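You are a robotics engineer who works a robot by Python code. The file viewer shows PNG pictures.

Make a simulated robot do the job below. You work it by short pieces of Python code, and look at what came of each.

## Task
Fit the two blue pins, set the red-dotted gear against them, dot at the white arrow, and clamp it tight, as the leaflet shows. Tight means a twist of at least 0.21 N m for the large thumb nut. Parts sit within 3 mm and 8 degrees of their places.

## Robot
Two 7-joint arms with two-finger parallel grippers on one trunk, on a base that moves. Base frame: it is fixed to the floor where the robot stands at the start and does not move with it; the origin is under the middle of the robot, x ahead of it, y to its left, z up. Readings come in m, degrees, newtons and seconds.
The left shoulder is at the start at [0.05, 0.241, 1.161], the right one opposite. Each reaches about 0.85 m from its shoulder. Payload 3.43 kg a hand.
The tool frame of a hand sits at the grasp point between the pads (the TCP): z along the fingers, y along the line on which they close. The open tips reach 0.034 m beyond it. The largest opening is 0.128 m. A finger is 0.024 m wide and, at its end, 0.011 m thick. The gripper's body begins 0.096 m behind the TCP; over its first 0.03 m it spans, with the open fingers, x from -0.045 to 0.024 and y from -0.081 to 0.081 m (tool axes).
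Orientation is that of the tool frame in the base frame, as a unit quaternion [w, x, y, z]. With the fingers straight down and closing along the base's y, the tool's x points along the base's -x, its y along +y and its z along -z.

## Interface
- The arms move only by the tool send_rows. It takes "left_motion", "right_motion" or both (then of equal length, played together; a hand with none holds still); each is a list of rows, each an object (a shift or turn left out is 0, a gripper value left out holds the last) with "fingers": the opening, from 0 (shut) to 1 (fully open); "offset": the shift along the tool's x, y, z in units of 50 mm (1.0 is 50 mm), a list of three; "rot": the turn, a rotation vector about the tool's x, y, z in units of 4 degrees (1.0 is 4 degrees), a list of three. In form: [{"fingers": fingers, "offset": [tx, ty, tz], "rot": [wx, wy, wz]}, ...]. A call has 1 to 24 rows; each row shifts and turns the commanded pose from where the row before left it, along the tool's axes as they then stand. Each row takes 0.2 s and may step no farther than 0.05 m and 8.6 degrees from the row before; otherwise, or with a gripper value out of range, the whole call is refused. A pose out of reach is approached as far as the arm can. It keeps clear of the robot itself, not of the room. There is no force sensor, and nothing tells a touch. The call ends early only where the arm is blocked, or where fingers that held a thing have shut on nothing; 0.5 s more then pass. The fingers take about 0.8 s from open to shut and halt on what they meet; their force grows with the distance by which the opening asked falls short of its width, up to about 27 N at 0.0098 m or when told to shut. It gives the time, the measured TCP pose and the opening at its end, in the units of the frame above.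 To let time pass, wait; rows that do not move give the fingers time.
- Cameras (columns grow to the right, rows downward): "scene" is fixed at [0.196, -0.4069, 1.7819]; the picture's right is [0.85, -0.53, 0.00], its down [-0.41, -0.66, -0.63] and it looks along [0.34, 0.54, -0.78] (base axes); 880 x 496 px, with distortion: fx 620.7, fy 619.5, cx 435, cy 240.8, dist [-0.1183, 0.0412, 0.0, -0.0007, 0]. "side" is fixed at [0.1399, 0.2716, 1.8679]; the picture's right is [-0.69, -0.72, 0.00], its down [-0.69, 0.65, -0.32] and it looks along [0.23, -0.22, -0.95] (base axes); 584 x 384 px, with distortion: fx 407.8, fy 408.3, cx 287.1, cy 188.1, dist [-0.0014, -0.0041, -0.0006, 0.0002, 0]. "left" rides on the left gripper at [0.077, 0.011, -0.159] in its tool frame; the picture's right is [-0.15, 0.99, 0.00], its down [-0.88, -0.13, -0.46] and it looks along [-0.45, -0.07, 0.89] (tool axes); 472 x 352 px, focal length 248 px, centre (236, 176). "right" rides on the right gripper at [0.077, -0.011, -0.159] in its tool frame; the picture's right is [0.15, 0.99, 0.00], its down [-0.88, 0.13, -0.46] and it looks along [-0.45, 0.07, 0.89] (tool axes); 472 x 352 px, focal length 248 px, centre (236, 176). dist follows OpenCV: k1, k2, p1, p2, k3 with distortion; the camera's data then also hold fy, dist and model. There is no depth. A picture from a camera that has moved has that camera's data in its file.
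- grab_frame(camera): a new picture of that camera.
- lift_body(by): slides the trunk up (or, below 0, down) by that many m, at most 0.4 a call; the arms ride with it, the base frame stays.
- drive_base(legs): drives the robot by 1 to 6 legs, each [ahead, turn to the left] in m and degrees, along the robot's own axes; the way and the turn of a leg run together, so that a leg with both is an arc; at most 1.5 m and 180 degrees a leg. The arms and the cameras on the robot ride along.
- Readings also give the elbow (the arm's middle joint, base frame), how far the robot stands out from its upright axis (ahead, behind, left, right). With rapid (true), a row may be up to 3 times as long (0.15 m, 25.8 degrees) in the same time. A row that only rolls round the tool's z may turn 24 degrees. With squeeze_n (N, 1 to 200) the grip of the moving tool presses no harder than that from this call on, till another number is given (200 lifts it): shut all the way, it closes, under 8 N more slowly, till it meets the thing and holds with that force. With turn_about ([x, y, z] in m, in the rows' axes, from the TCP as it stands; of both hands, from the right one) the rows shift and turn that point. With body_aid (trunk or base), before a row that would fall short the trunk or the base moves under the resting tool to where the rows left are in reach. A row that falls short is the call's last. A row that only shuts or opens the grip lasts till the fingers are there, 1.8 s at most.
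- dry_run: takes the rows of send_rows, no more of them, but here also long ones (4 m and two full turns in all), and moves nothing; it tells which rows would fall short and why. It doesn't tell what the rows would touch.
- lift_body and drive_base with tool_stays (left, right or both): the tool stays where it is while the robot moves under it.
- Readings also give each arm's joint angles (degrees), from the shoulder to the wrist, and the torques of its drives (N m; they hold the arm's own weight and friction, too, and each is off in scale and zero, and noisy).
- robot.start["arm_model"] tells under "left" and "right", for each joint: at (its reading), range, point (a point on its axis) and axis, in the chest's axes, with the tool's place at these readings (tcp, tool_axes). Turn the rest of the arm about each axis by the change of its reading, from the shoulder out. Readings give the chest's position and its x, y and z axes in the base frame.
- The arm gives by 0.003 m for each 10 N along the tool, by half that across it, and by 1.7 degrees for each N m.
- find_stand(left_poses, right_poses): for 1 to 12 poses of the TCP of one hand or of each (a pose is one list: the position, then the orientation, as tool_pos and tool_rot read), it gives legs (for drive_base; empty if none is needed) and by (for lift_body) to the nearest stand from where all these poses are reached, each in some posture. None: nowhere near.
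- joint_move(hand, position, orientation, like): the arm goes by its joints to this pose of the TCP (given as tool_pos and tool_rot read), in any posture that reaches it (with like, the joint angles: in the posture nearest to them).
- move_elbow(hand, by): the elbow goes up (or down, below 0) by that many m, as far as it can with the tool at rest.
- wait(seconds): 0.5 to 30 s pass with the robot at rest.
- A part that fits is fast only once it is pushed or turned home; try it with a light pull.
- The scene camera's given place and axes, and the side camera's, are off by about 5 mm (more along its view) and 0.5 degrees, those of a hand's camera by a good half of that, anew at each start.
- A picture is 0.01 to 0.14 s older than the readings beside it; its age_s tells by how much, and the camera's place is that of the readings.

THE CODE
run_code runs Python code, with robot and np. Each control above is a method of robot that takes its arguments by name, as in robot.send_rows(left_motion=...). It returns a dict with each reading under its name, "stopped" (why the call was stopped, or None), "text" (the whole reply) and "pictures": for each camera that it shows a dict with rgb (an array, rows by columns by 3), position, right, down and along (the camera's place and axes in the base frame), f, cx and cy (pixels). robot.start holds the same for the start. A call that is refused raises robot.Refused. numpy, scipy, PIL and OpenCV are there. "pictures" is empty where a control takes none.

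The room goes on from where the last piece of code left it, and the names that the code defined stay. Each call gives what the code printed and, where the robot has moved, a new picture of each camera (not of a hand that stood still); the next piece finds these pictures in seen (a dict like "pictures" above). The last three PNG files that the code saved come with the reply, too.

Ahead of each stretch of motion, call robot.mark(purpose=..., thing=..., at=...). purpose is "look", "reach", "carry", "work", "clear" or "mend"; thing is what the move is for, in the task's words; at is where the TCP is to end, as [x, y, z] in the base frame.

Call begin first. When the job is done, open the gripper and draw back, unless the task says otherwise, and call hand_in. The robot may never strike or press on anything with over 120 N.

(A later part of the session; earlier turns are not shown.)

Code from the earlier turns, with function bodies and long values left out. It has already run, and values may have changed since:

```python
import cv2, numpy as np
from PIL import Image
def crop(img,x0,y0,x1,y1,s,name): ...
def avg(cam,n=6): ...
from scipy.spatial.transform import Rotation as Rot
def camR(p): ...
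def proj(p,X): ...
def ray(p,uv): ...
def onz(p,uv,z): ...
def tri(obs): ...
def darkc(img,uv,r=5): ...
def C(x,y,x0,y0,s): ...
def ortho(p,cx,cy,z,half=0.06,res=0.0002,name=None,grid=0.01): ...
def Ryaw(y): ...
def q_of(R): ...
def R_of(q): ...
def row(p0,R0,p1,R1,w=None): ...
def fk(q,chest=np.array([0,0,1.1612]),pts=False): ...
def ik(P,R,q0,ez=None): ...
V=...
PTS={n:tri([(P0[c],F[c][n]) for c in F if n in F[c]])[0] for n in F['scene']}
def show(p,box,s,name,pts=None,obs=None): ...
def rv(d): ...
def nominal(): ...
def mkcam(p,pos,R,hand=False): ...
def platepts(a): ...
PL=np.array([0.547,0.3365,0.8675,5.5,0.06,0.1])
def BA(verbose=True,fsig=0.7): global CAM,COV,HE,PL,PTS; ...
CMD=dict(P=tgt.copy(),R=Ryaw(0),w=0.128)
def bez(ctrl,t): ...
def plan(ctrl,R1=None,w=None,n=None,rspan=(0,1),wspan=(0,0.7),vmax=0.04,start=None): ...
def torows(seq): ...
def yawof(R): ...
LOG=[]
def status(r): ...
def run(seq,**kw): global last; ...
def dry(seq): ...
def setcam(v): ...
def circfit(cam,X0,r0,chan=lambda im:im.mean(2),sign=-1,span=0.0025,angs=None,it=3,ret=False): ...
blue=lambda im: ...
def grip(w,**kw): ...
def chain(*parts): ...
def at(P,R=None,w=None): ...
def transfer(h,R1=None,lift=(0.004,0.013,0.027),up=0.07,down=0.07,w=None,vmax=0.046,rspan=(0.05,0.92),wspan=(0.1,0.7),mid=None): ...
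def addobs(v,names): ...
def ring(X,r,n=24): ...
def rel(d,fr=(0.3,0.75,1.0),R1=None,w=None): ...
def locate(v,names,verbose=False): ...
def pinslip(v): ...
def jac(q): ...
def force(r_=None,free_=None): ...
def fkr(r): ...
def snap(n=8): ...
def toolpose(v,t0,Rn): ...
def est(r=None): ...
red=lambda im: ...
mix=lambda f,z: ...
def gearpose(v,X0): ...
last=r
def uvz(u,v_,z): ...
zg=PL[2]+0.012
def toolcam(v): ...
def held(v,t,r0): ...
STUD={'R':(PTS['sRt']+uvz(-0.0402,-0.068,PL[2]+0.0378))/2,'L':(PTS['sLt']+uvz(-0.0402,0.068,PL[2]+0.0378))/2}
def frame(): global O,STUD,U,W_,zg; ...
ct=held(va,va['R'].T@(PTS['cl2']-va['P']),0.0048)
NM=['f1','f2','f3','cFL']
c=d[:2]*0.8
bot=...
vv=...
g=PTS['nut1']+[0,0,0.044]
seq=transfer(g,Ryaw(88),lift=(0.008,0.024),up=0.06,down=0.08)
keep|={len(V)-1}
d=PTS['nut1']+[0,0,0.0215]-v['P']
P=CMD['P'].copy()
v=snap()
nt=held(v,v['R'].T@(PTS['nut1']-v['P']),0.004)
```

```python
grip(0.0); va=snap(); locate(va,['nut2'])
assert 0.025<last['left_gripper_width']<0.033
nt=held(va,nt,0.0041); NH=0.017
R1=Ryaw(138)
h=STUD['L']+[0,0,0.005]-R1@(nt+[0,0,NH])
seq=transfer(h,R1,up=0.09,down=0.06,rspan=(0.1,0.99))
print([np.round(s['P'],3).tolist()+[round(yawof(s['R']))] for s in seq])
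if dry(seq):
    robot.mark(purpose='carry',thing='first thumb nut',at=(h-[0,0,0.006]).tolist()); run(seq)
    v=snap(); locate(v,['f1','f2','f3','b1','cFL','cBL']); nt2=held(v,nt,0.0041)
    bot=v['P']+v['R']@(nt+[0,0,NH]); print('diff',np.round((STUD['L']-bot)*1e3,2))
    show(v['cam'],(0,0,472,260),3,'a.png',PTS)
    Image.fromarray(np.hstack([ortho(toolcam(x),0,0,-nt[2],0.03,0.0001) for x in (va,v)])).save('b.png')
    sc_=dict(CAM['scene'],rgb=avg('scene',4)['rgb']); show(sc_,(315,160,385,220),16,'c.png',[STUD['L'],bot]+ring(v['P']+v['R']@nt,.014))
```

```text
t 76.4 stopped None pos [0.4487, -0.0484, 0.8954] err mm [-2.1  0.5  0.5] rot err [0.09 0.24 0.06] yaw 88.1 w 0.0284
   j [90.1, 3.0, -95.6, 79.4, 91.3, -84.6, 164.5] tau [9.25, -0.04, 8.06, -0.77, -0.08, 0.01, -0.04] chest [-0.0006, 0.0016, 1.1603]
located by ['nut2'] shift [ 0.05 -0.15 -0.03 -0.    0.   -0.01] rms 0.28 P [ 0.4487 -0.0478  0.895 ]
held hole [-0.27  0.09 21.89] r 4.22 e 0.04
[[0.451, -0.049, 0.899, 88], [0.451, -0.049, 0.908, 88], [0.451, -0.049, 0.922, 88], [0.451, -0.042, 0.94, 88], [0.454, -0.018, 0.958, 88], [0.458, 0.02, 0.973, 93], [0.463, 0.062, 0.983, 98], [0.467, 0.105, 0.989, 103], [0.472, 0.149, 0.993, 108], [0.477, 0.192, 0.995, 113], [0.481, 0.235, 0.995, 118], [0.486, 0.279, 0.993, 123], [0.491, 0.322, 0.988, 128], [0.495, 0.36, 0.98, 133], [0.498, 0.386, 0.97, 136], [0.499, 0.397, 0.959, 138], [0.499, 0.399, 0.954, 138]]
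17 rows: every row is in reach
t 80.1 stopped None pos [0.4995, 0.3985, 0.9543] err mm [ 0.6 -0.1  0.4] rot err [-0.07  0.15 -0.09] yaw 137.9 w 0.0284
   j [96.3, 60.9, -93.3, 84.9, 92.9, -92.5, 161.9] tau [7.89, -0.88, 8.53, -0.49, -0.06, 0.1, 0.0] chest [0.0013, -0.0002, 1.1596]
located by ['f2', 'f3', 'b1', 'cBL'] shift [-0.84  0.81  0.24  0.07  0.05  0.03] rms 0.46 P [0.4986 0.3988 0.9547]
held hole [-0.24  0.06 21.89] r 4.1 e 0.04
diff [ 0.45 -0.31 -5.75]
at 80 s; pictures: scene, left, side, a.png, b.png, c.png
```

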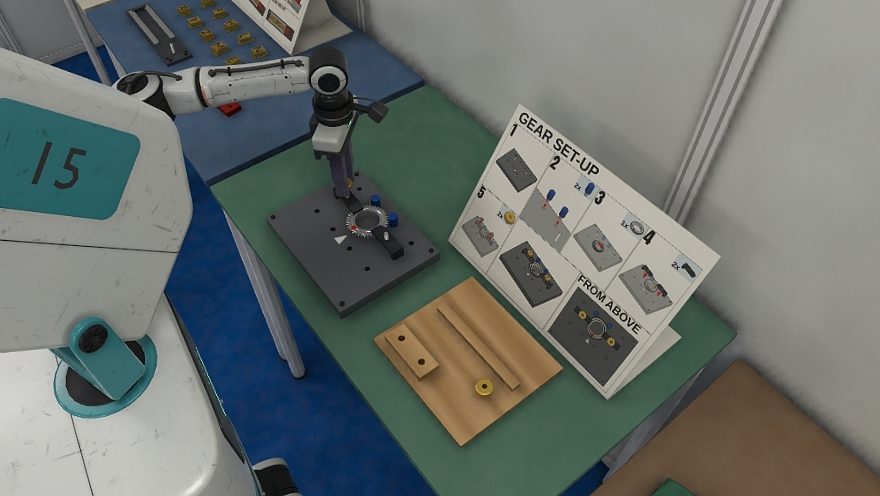

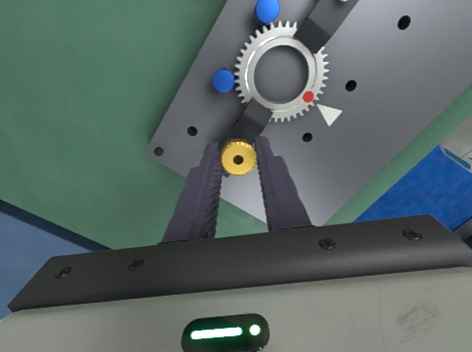

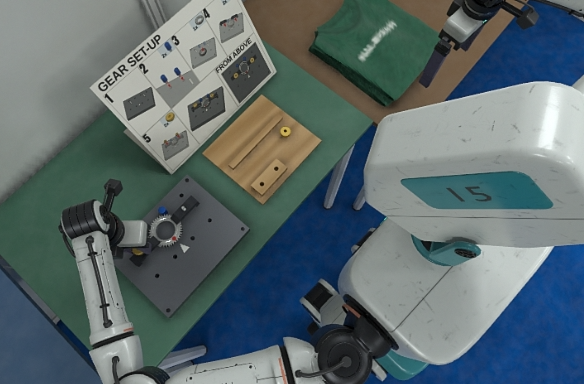

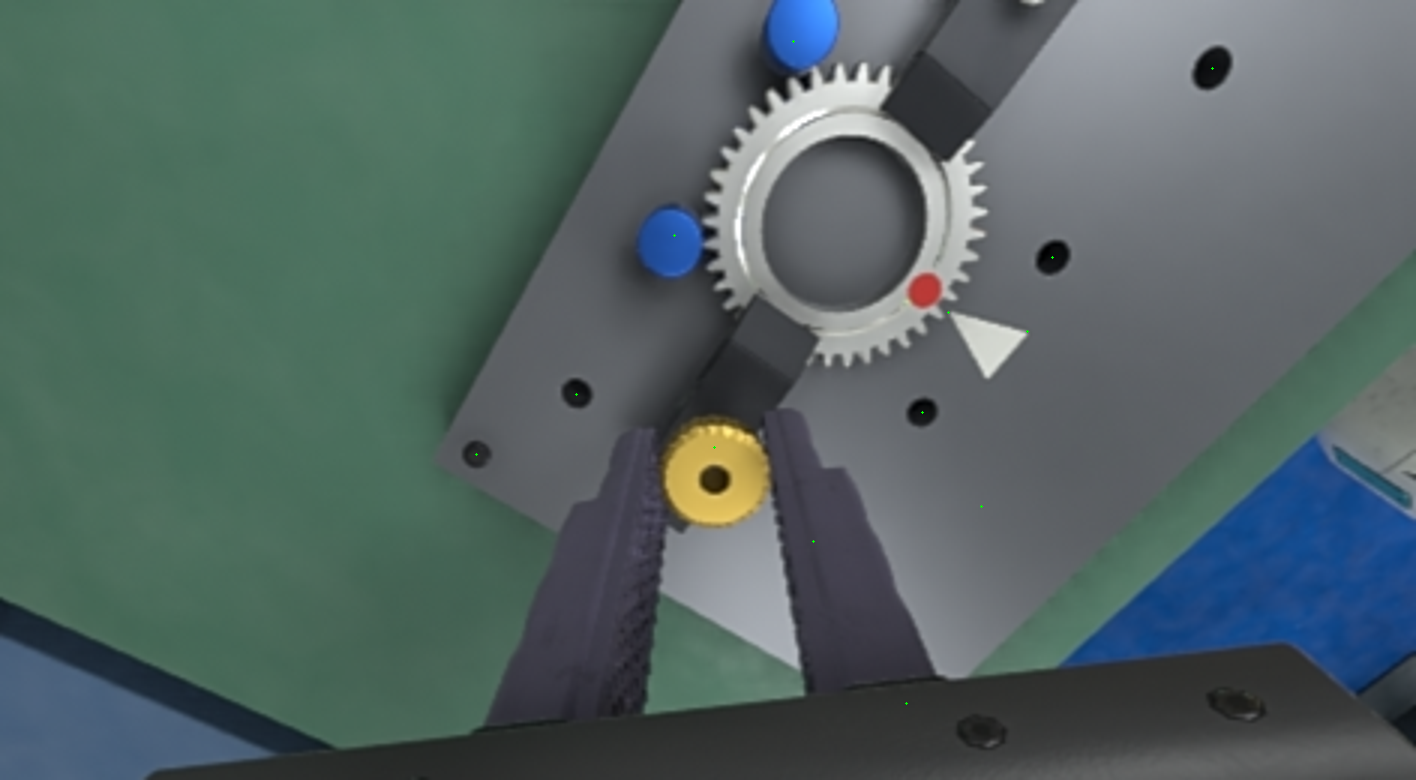

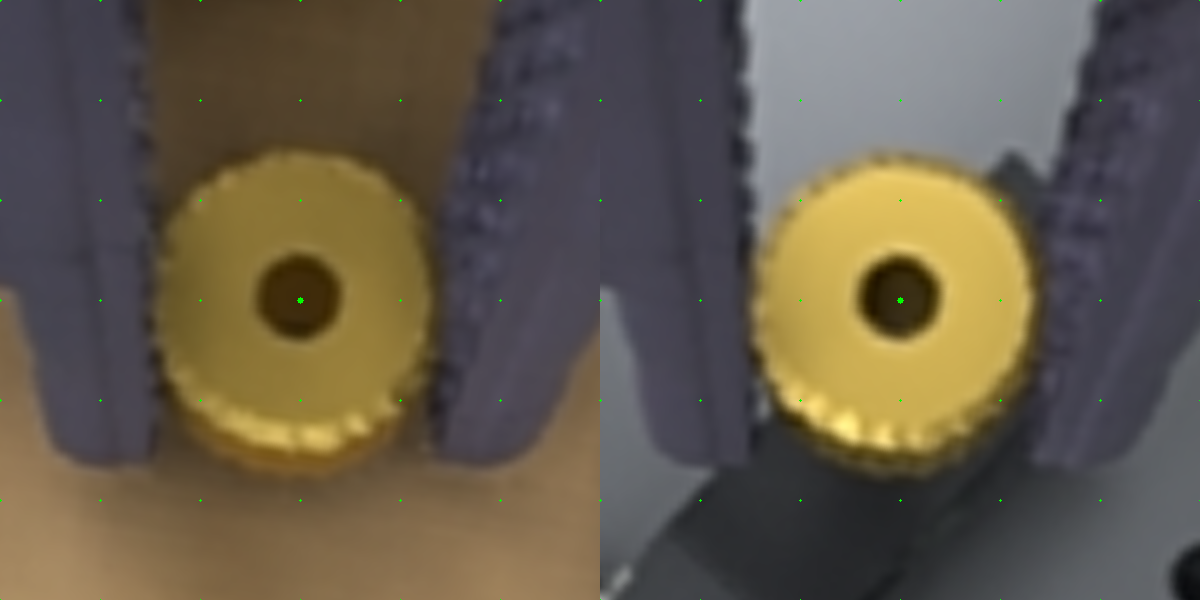

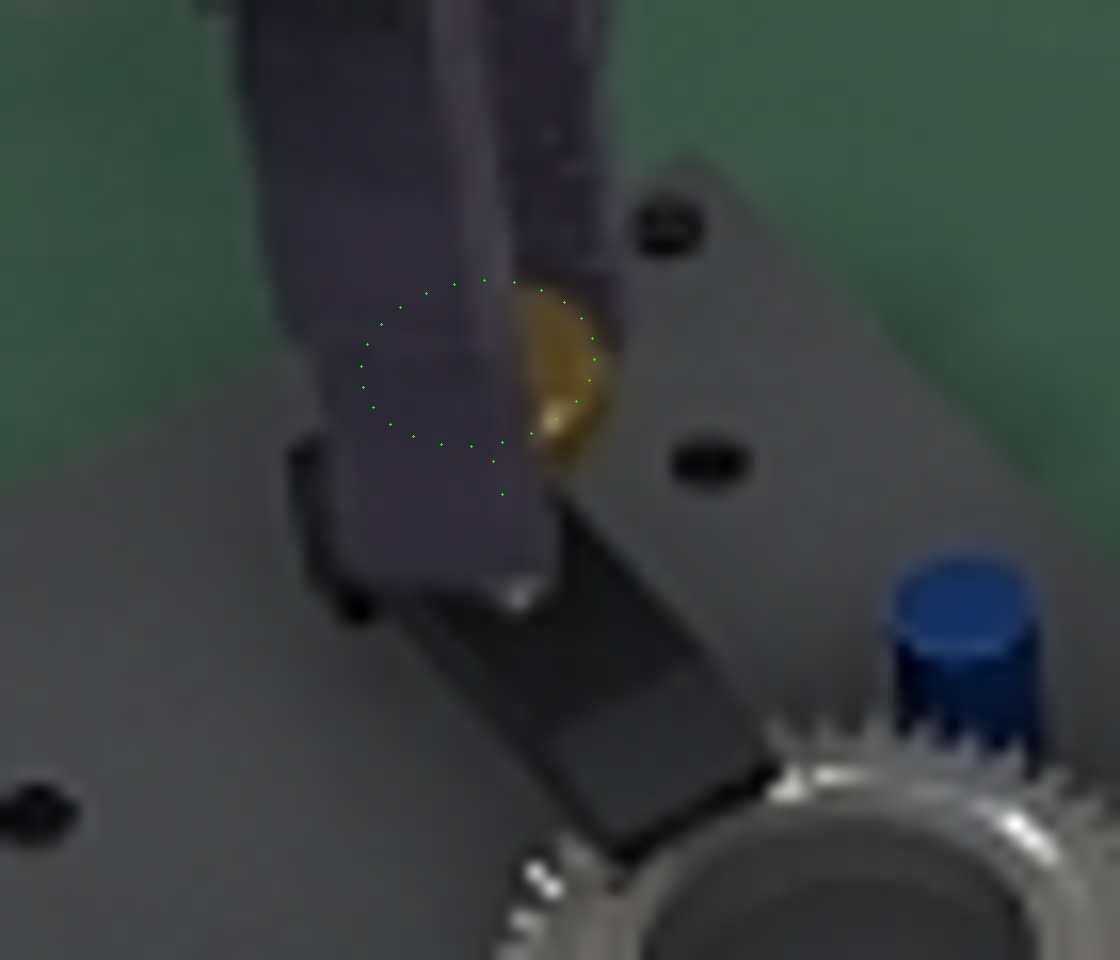

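```python
NM=['f1','f2','f3','f4','b1','b4','cBL','cBR','cFL','cFR']
def nutstate(side):
    v=snap(); locate(v,NM); t=held(v,nt,0.0041)
    bot=v['P']+v['R']@(nt+[0,0,NH]); d=STUD[side]-bot; print('   diff',np.round(d*1e3,2),'cmd-P',np.round((CMD['P']-v['P'])*1e3,2)); return v,d
v=V[-1]; d=STUD['L']-(v['P']+v['R']@(nt+[0,0,NH])); P=CMD['P'].copy(); d[2]+=0.0018; d[:2]*=0.7
run([at(P+d*[.7,.7,.5]),at(P+d)])
v,d=nutstate('L'); free=np.mean([LOG[i][0]['left_joint torques'] for i in (-1,-2)],0)
if np.linalg.norm(d[:2])<0.0009:
    P=CMD['P'].copy(); c=d[:2]*0.7
    run([at(P+[*c,z]) for z in (d[2]*0.6,d[2]-0.0015,d[2]-0.004)]); force()
    v,d=nutstate('L')
Image.fromarray(np.hstack([ortho(toolcam(x),0,0,-nt[2],0.03,0.0001) for x in (va,v)])).save('b.png')
```

```text
t 80.8 stopped None pos [0.4989, 0.3991, 0.9508] err mm [-0.3  0.8  0.8] rot err [ 0.04  0.11 -0.09] yaw 137.9 w 0.0284
   j [95.9, 60.9, -93.4, 85.0, 92.7, -92.1, 161.9] tau [7.36, -0.73, 8.35, -0.55, -0.06, 0.11, -0.05] chest [0.0012, -0.0002, 1.1596]
located by ['f2', 'f3', 'f4', 'b1', 'cBL'] shift [-0.5   0.46 -0.01  0.05  0.03 -0.04] rms 0.23 P [0.4985 0.399  0.9514]
held hole [-0.25  0.09 21.89] r 4.08 e 0.04
   diff [ 0.54 -0.48 -2.46] cmd-P [ 0.78 -0.65 -1.41]
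t 81.7 stopped None pos [0.5002, 0.3987, 0.9447] err mm [0.6 0.7 1.2] rot err [-0.07  0.15 -0.09] yaw 137.9 w 0.0284
   j [95.1, 61.0, -93.5, 85.1, 92.4, -91.3, 162.0] tau [7.49, -1.4, 8.43, -0.85, -0.08, 0.09, -0.04] chest [0.0013, -0.0002, 1.1596]
   F [-0.1 -0.1  0.2]
located by ['f2', 'f3', 'f4', 'b1'] shift [-0.75  0.31 -0.16  0.06  0.04 -0.03] rms 0.47 P [0.4984 0.3985 0.9443]
held hole [-0.27  0.06 21.89] r 4.03 e 0.04
   diff [0.61 0.02 4.66] cmd-P [ 1.17 -0.48 -0.75]
at 82 s; pictures: scene, left, side, b.png
```

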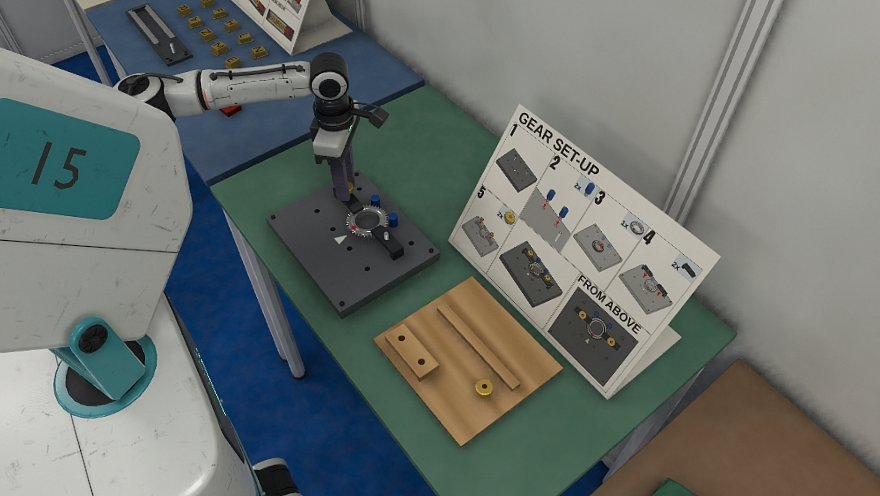

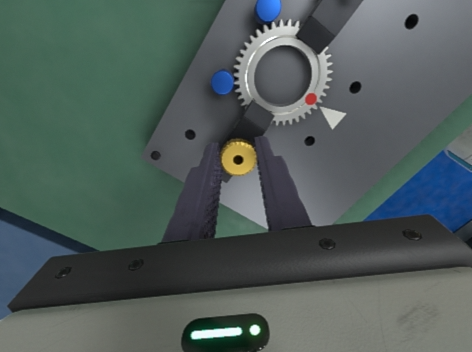

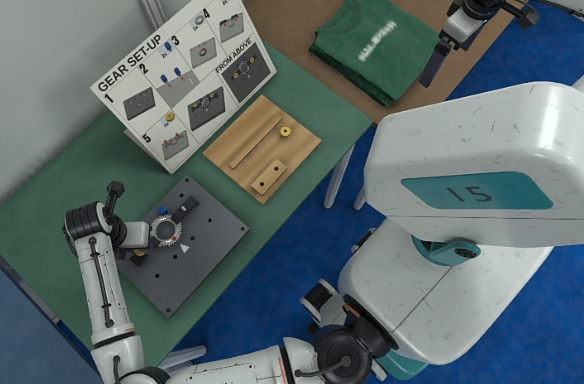

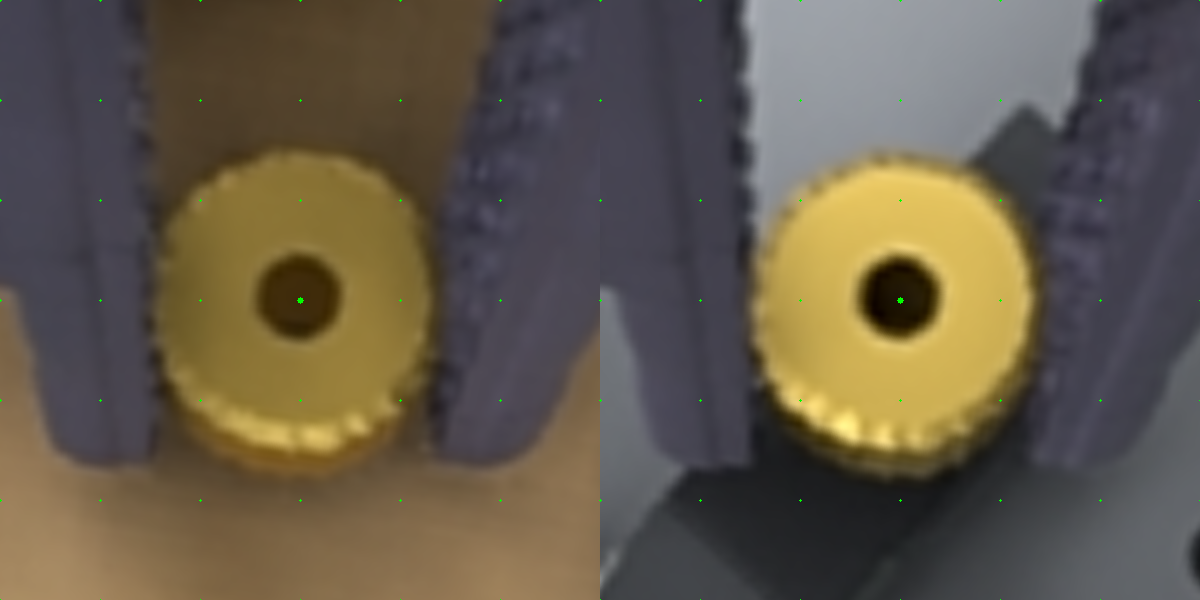

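```python
P=CMD['P'].copy()
run([at(P+[0,0,z]) for z in (-0.002,-0.004)]); force()
v,d=nutstate('L'); print(last['text'])
sc_=dict(CAM['scene'],rgb=avg('scene',4)['rgb']); sd_=dict(CAM['side'],rgb=avg('side',4)['rgb'])
Image.fromarray(np.hstack([show(sc_,(320,165,375,215),14,None,ring(v['P']+v['R']@nt,.014)),show(sd_,(122,235,157,270),20,None,ring(v['P']+v['R']@nt,.014))])).save('a.png')
```

```text
t 82.4 stopped None pos [0.4995, 0.398, 0.9397] err mm [-0.1  0.   0.2] rot err [-0.07  0.15 -0.09] yaw 137.9 w 0.0283
   j [94.6, 61.0, -93.6, 85.1, 92.2, -90.7, 162.0] tau [7.91, -0.9, 8.59, -0.15, 0.01, -0.07, -0.02] chest [0.0015, -0.0001, 1.1596]
   F [ 0.7  0.1 -1. ]
located by ['f2', 'f3', 'f4', 'b1', 'cBL'] shift [-0.4   0.48  0.28  0.05  0.02 -0.02] rms 0.45 P [0.4989 0.3987 0.9396]
held hole [-0.19  0.08 21.89] r 4.09 e 0.04
   diff [ 0.11 -0.18  9.3 ] cmd-P [ 0.73 -0.71 -0.11]
time: 82.4
left_tool_pos: [0.4995, 0.398, 0.9397]
left_tool_rot: [0.001, 0.933, -0.359, -0.001]
left_gripper_width: 0.0283
left_joint angles: [94.6, 61.0, -93.6, 85.1, 92.2, -90.7, 162.0]
left_joint torques: [7.91, -0.9, 8.59, -0.15, 0.01, -0.07, -0.02]
left_elbow: [0.2189, 0.5031, 1.1739]
right_tool_pos: [0.2965, -0.3718, 1.1155]
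right_tool_rot: [0.0, 0.0, 1.0, 0.001]
right_gripper_width: 0.1282
right_joint angles: [11.5, 113.8, 14.7, 120.3, -55.8, 99.4, -146.2]
right_joint torques: [5.25, 12.31, 5.09, -4.02, 0.06, 0.02, 0.07]
right_elbow: [0.0455, -0.5221, 1.2908]
left joints allow a turn about the tool's z of: [330.0, -10.0]
trunk travel left (down, up): [-0.333, 0.069]
robot x, y, heading: [-0.0018, -0.0037, -0.0]
stands out: [0.571, 0.28, 0.562, 0.596]
chest position: [0.0015, -0.0001, 1.1596]
chest axes: [[1.0, 0.0, -0.0003], [0.0, 1.0, -0.0002], [0.0003, 0.0002, 1.0]]
at 82 s; pictures: scene, left, side, a.png
```

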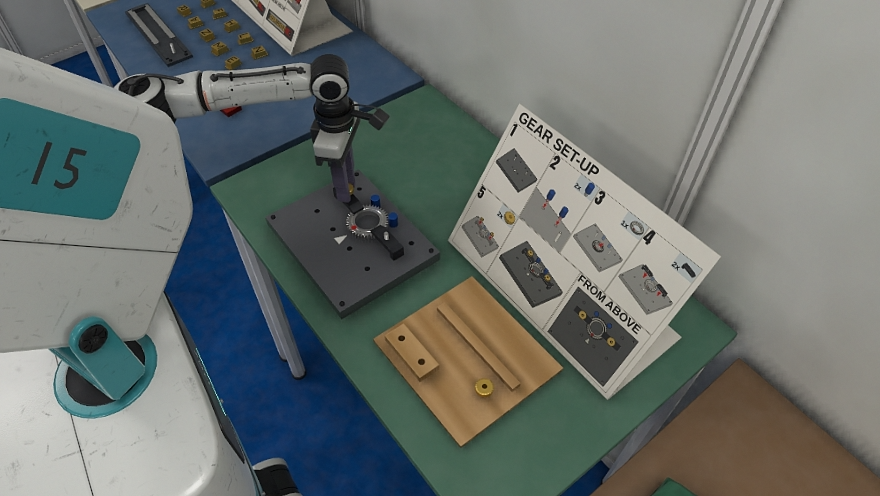

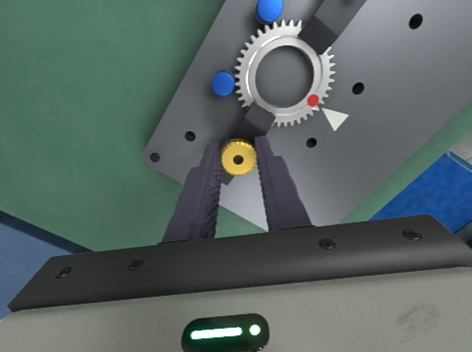

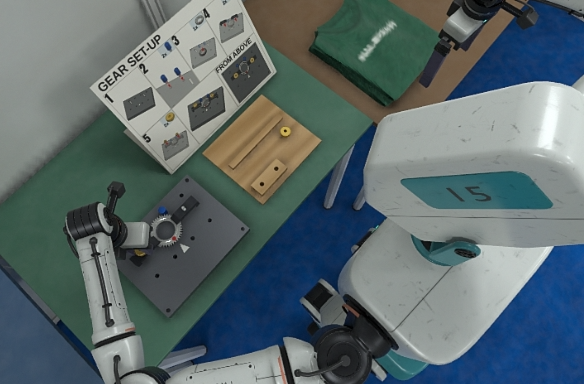

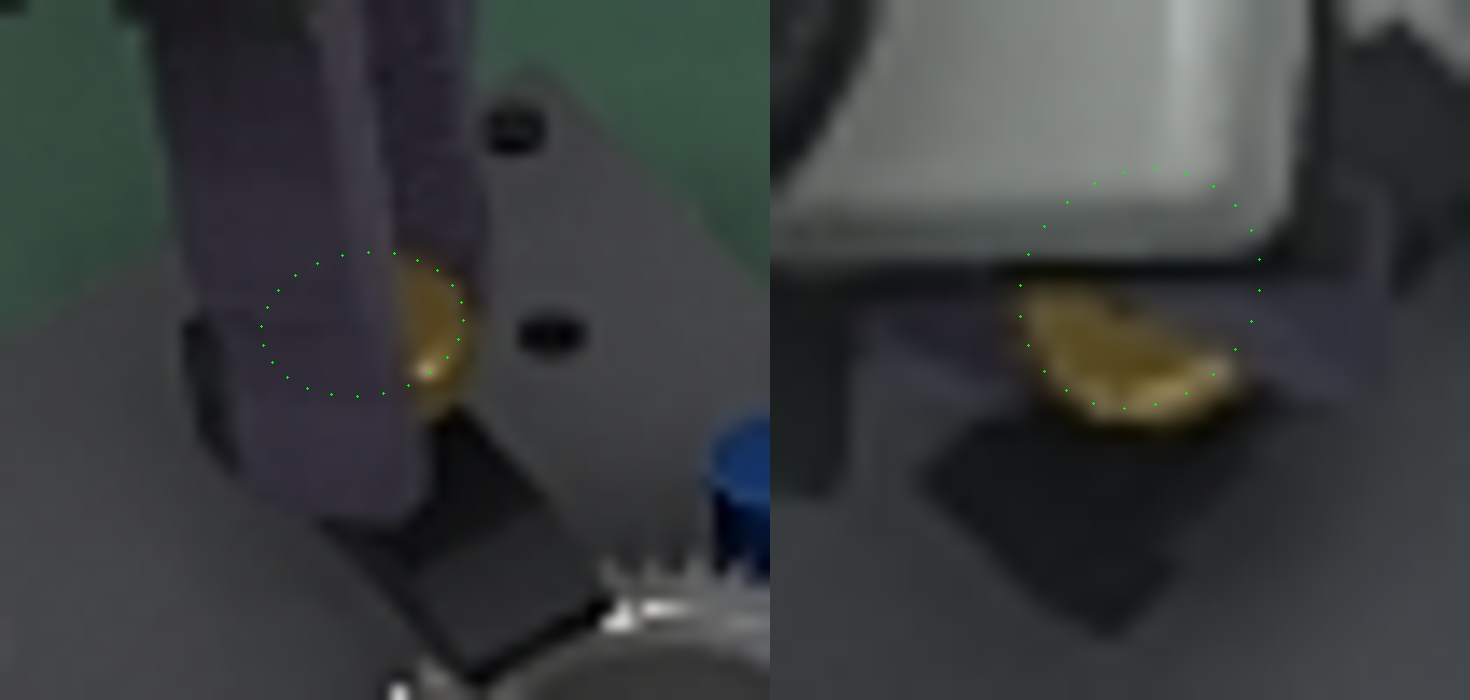

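```python
P=CMD['P'].copy()
run([at(P+[0,0,z]) for z in (-0.002,-0.004)]); force()
v,d=nutstate('L')
```

```text
t 83.0 stopped None pos [0.4994, 0.398, 0.9397] err mm [-0.2  0.   4.2] rot err [ 0.    0.   -0.09] yaw 137.9 w 0.0284
   j [94.5, 60.9, -93.5, 84.9, 92.1, -90.6, 161.9] tau [5.51, -1.83, 6.59, -0.85, 0.01, 0.27, -0.05] chest [0.0008, -0.0005, 1.1598]
   F [-0.6  0.4  5.6]
located by ['f2', 'f3', 'f4', 'b1', 'cBL'] shift [-0.69  0.42  0.18  0.04  0.04 -0.04] rms 0.42 P [0.4988 0.3986 0.9397]
held hole [-0.19  0.07 21.89] r 4.09 e 0.04
   diff [ 0.1  -0.14  9.18] cmd-P [ 0.78 -0.65 -4.23]
at 83 s; pictures: scene, side
```

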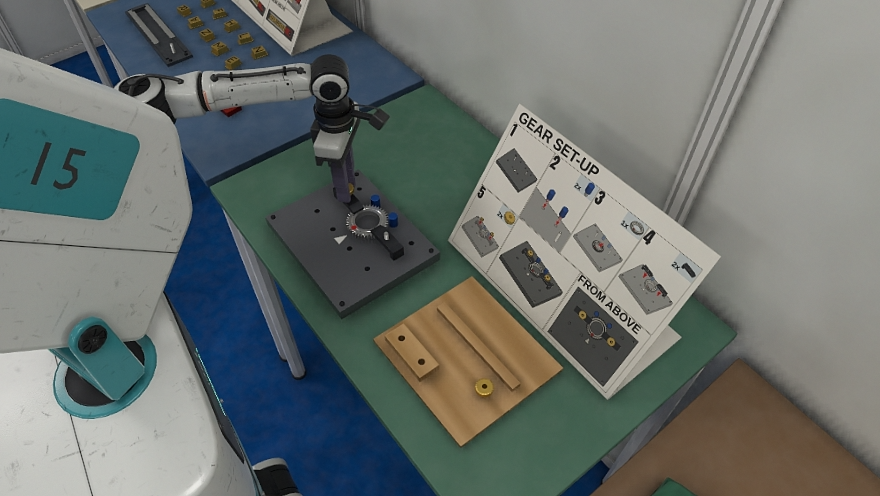

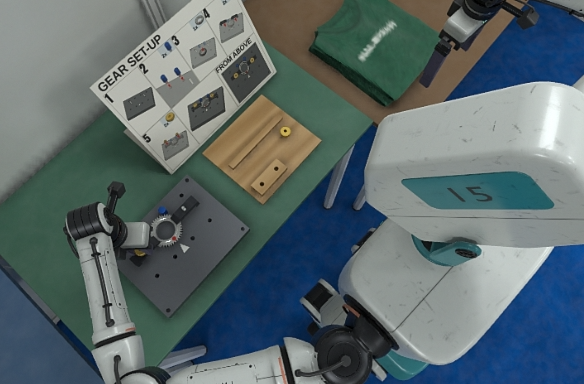

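```python
def turn(deg,dz=0,dxy=(0,0),w=None,step=23.5,ease=True,**kw):
    """deg>0: clockwise seen from above"""
    n=1
    while True:
        vel=np.ones(n)
        if ease and n>2: vel[0]=vel[-1]=0.55
        if abs(deg)*vel.max()/vel.sum()<=step: break
        n+=1
    s=np.cumsum(vel)/vel.sum(); P=CMD['P'].copy(); R=CMD['R'].copy()
    return [at(P+np.r_[dxy,dz]*f,R@Rot.from_euler('z',deg*f,degrees=True).as_matrix(),w) for f in s]
print(robot.dry_run(left_motion=torows(turn(326)))['text'])
robot.mark(purpose='work',thing='first thumb nut',at=[0.4988,0.3986,0.935])
run(turn(130)); force(); v,d=nutstate('L')
show(v['cam'],(0,0,472,260),3,'a.png',PTS)
Image.fromarray(np.hstack([ortho(toolcam(x),0,0,-nt[2],0.03,0.0001) for x in (V[-2],v)])).save('b.png')
```

```text
every row is in reach
t 84.8 stopped None pos [0.4991, 0.3981, 0.9392] err mm [-0.5  0.1  3.7] rot err [ 0.01 -0.11  0.26] yaw 8.3 w 0.0284
   j [93.2, 61.1, -92.0, 85.2, 91.4, -90.9, 32.2] tau [5.46, -0.72, 6.83, -0.26, 0.03, 0.3, -0.08] chest [0.0009, -0.0, 1.1619]
   F [-0.5  0.5  5.4]
located by ['f1', 'f2', 'f3', 'f4', 'b4'] shift [-0.45  0.05 -0.28  0.03  0.02  0.09] rms 0.64 P [0.4988 0.3986 0.9395]
held hole [-0.24  0.1  21.89] r 4.22 e 0.07
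   diff [-0.47 -0.06  9.38] cmd-P [ 0.81 -0.56 -4.03]
at 85 s; pictures: scene, left, side, a.png, b.png
```

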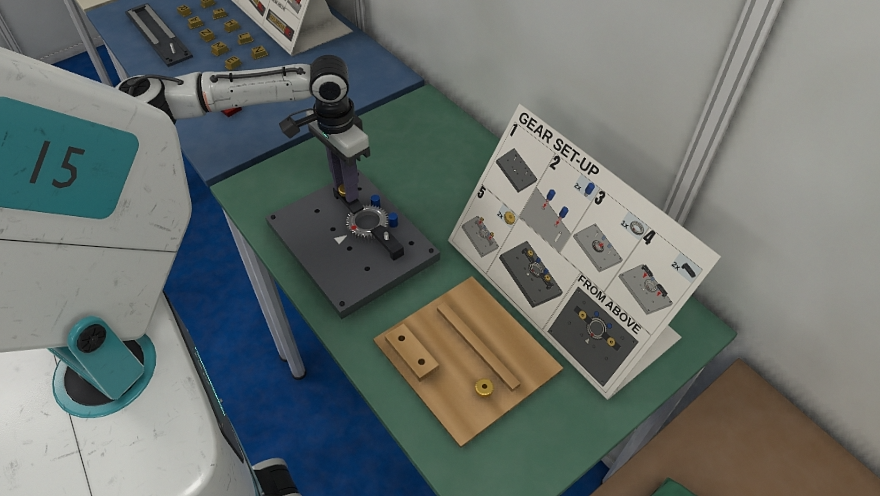

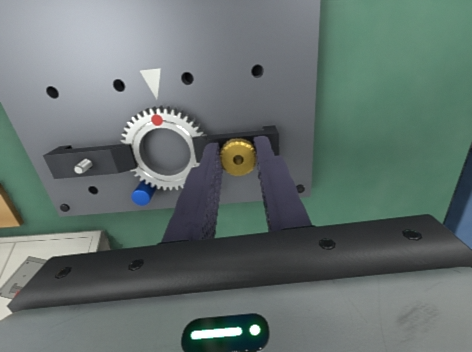

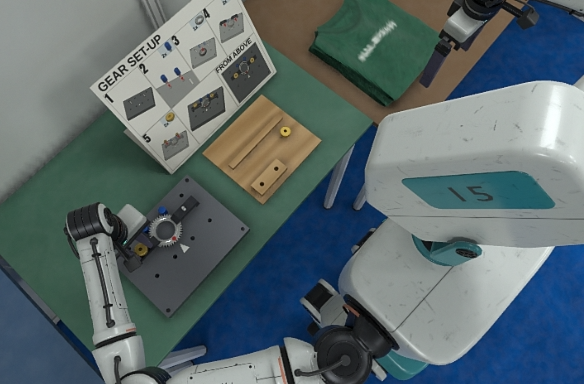

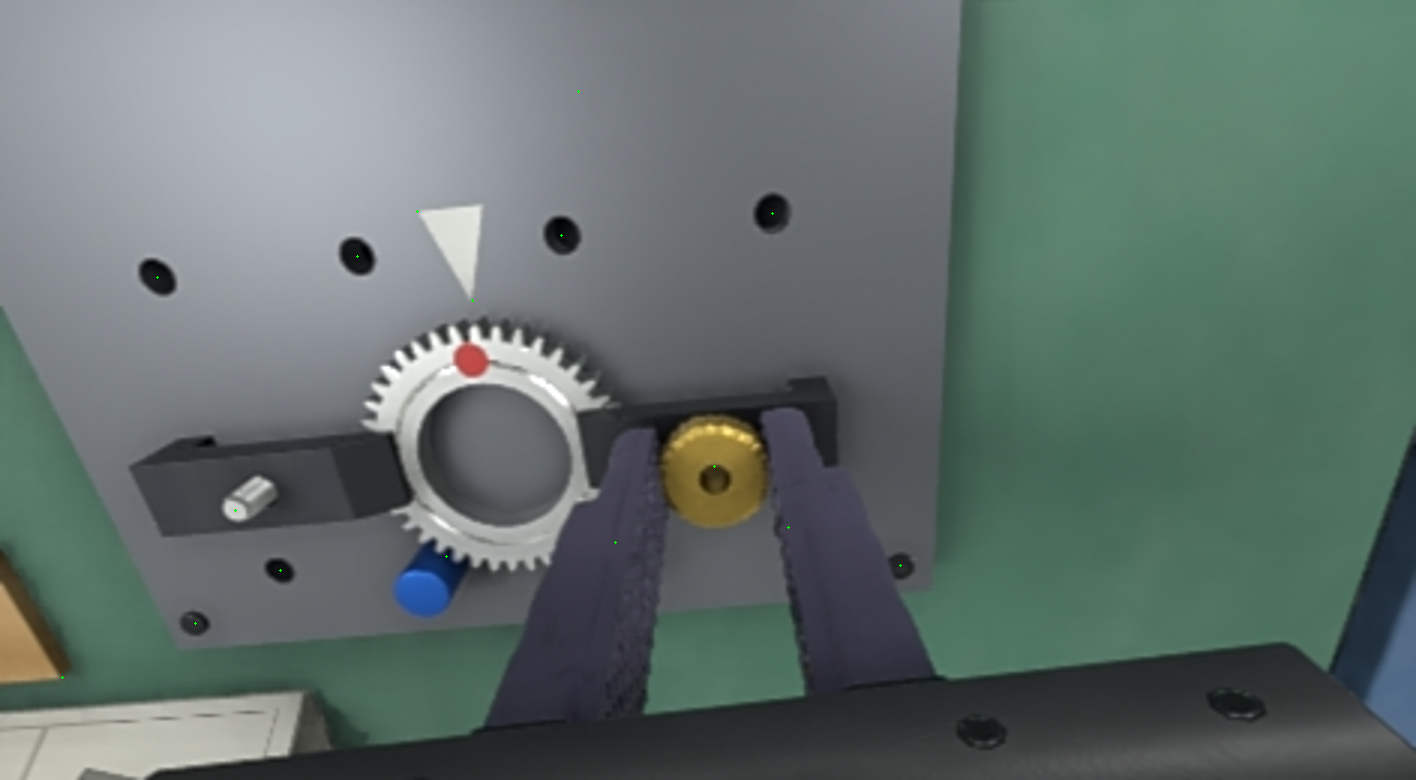

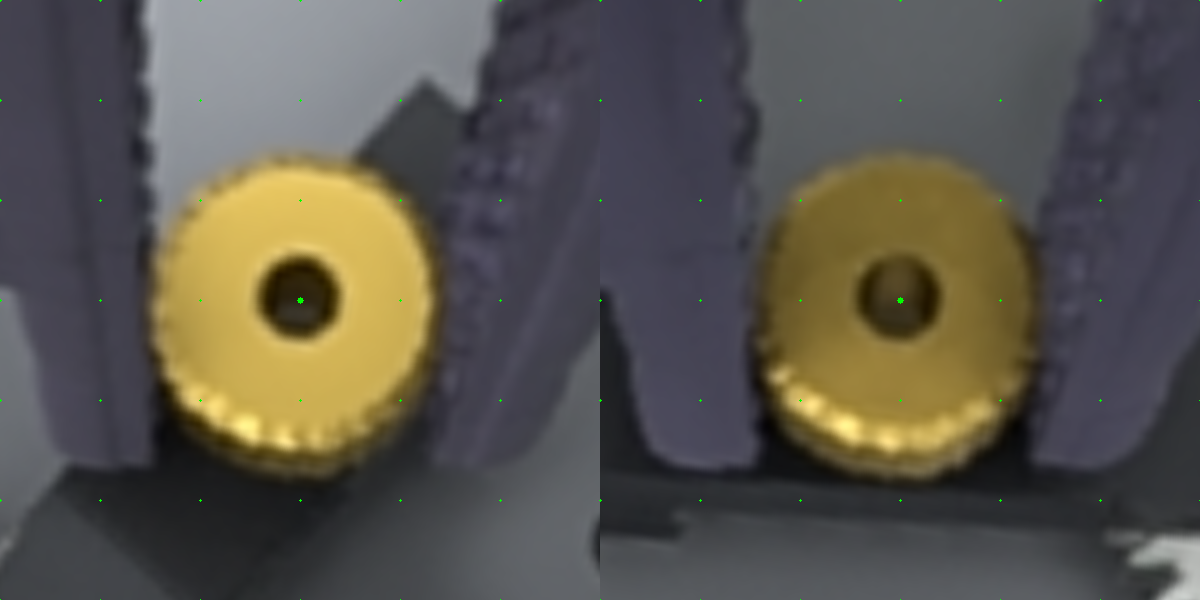

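```python
run(turn(197,dz=0.0003,dxy=(-0.0004,0.0003))); force(); v,d=nutstate('L')
z0=v['P'][2]; P=CMD['P'].copy()
if abs(last['left_joint torques'][6]+0.03)<0.13:
    run([at([P[0],P[1],z]) for z in (z0,z0+0.0035)]); force(); v,d=nutstate('L')
show(v['cam'],(0,0,472,260),3,'a.png',PTS)
```

```text
t 87.2 stopped None pos [0.5007, 0.3986, 0.9387] err mm [1.5 0.3 2.9] rot err [ 0.11 -0.12  0.4 ] yaw 171.4 w 0.0284
   j [92.7, 61.1, -91.6, 85.3, 91.0, -90.9, -164.3] tau [5.71, -2.15, 6.34, -0.17, 0.44, 0.16, -0.06] chest [0.0009, 0.0002, 1.1624]
   F [0.5 1.8 5.3]
located by ['f1', 'f2', 'f3', 'f4', 'b1', 'b4', 'cBL'] shift [-0.79  0.03 -0.16  0.04  0.03  0.01] rms 0.35 P [0.4989 0.3986 0.9386]
held hole [-1.700e-01  2.000e-02  2.189e+01] r 4.07 e 0.04
   diff [ 0.03 -0.04 10.3 ] cmd-P [ 0.36 -0.31 -2.8 ]
t 87.8 stopped None pos [0.5008, 0.3987, 0.9387] err mm [ 1.6  0.4 -3.4] rot err [ 0.11 -0.01  0.17] yaw 171.2 w 0.0284
   j [92.8, 61.2, -91.4, 85.4, 91.1, -91.1, -164.8] tau [9.29, -0.28, 11.03, -0.09, 0.42, -0.48, 0.01] chest [0.0004, 0.0007, 1.1614]
   F [ 2.7  0.7 -7.2]
located by ['f1', 'f3', 'f4', 'b1', 'b4', 'cBL'] shift [-0.59  0.02 -0.19  0.01  0.01 -0.12] rms 0.39 P [0.4988 0.3987 0.9386]
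held hole [-0.19  0.05 21.89] r 4.08 e 0.04
   diff [ 0.19 -0.08 10.35] cmd-P [ 0.46 -0.42  3.55]
at 88 s; pictures: scene, left, side, a.png
```

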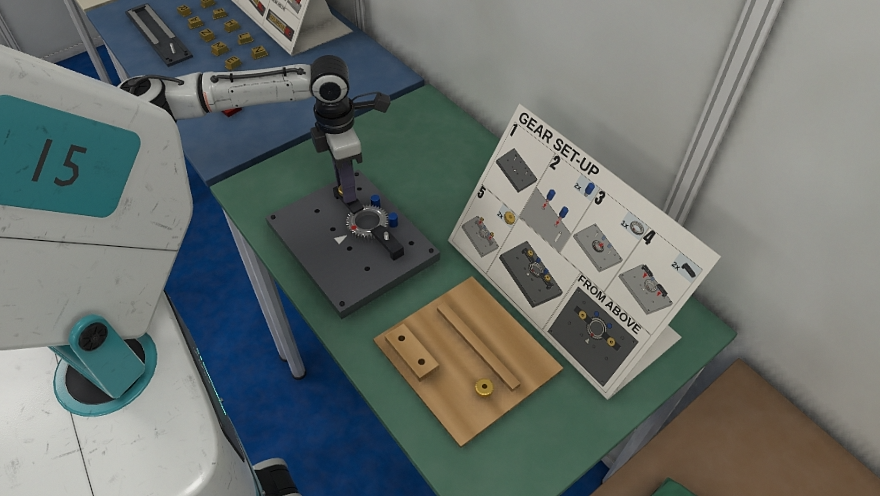

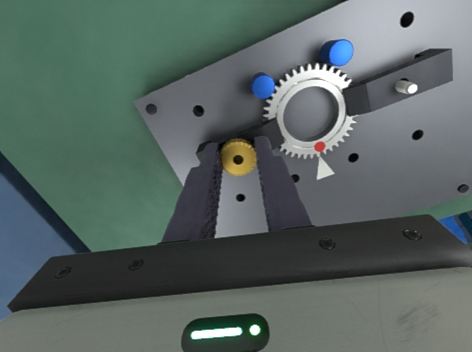

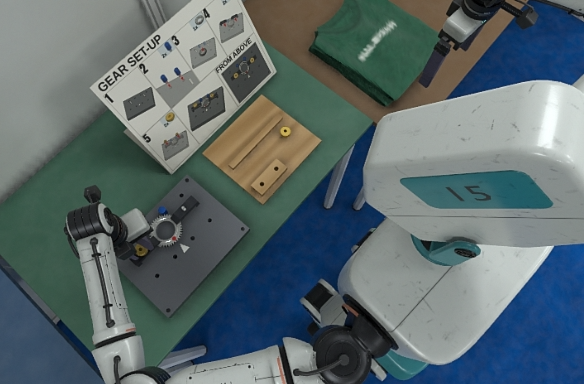

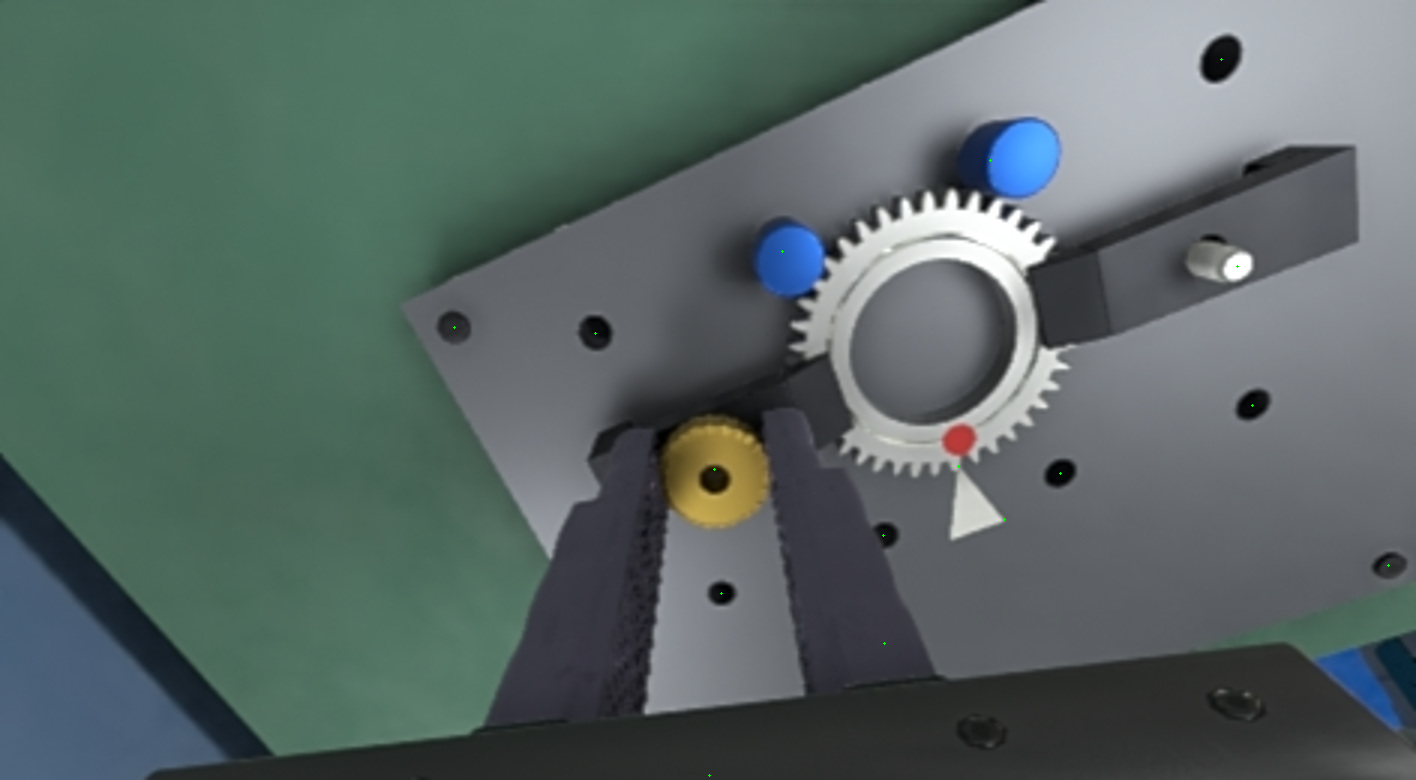

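```python
ntop=(v['P']+v['R']@nt)[2]
def regrip(side,back=328):
    global nt
    P=CMD['P'].copy(); P[2]=ntop+0.0215
    run([at(P,w=0.036),at(P,w=0.043)])
    assert last['left_gripper_width']>0.035
    run(turn(-back))
    v=snap(); locate(v,NM); X=np.r_[STUD[side][:2],ntop]; t=held(v,v['R'].T@(X-v['P']),0.0041)
    c=v['R']@np.r_[t[:2],0]; c[2]=0
    P=CMD['P']+c*0.8
    run(([at(P,w=0.036)] if np.linalg.norm(c)>0.0006 else [])+[at(P if np.linalg.norm(c)>0.0006 else CMD['P'],w=0.0)])
    v=snap(); locate(v,NM); nt=held(v,v['R'].T@(X-v['P']),0.0041); print('   cmd-P',np.round((CMD['P']-v['P'])*1e3,2))
    return v
def stroke(side,deg,**kw):
    global ntop
    run(turn(deg,dz=-0.00125*deg/360,**kw)); force(); v,d=nutstate(side); ntop=(v['P']+v['R']@nt)[2]; print('   nut top over plate',round((ntop-PL[2])*1e3,2),'tau7',last['left_joint torques'][6]); return v
va=regrip('L'); v=stroke('L',328)
show(v['cam'],(0,0,472,260),3,'a.png',PTS)
Image.fromarray(np.hstack([ortho(toolcam(x),0,0,-nt[2],0.03,0.0001) for x in (va,v)])).save('b.png')
```

```text
t 88.5 stopped None pos [0.4976, 0.3961, 0.9385] err mm [-1.6 -2.2  0.3] rot err [ 0.11 -0.01  0.05] yaw 171.1 w 0.0425
   j [92.5, 61.1, -91.3, 85.7, 91.1, -90.9, -164.5] tau [7.42, -1.05, 7.81, -0.77, -0.12, 0.03, 0.02] chest [-0.0003, 0.0002, 1.1613]
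t 92.1 stopped None pos [0.5001, 0.3976, 0.9399] err mm [ 0.9 -0.7  1.7] rot err [-0.28  0.23 -0.11] yaw 138.9 w 0.0425
   j [94.1, 60.8, -93.8, 84.7, 92.2, -90.1, 162.7] tau [7.2, -0.63, 7.94, -1.01, -0.14, 0.11, -0.04] chest [0.001, 0.0003, 1.163]
located by ['f2', 'f3', 'f4', 'b1'] shift [-0.64  0.74  0.03  0.07  0.03 -0.04] rms 0.35 P [0.4992 0.3987 0.9391]
held hole [-0.38  0.22 22.44] r 4.15 e 0.05
t 93.2 stopped None pos [0.5, 0.3975, 0.9397] err mm [ 0.8 -0.8  1.5] rot err [-0.28  0.23 -0.11] yaw 138.9 w 0.0281
   j [94.1, 60.9, -93.8, 84.8, 92.2, -90.1, 162.6] tau [7.45, -0.64, 8.3, -0.96, -0.2, 0.1, -0.04] chest [0.001, 0.0003, 1.163]
located by ['f2', 'f3', 'f4', 'b1'] shift [-0.47  0.61 -0.18  0.07  0.02 -0.05] rms 0.25 P [0.4991 0.3987 0.9388]
held hole [-0.33  0.11 22.1 ] r 4.13 e 0.05
   cmd-P [ 0.08 -0.35 -0.6 ]
t 96.6 stopped None pos [0.4993, 0.3991, 0.9364] err mm [ 0.1  0.8 -0.6] rot err [-0.02 -0.23 -0.06] yaw 170.9 w 0.0281
   j [92.0, 61.2, -90.7, 85.3, 90.8, -91.0, -164.9] tau [6.18, -0.72, 7.44, -0.19, 0.4, -0.44, -0.08] chest [0.001, 0.0003, 1.1628]
   F [2.5 0.7 1.7]
located by ['f1', 'f3', 'f4', 'b1', 'b4', 'cBL'] shift [-0.25 -0.06  0.16  0.02  0.03  0.14] rms 0.36 P [0.499  0.3986 0.9376]
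held hole [-0.23  0.07 22.1 ] r 4.2 e 0.06
   diff [-0.05  0.07 11.51] cmd-P [ 0.26 -0.35 -0.58]
   nut top over plate 43.25 tau7 -0.08
at 97 s; pictures: scene, side, a.png, b.png
```

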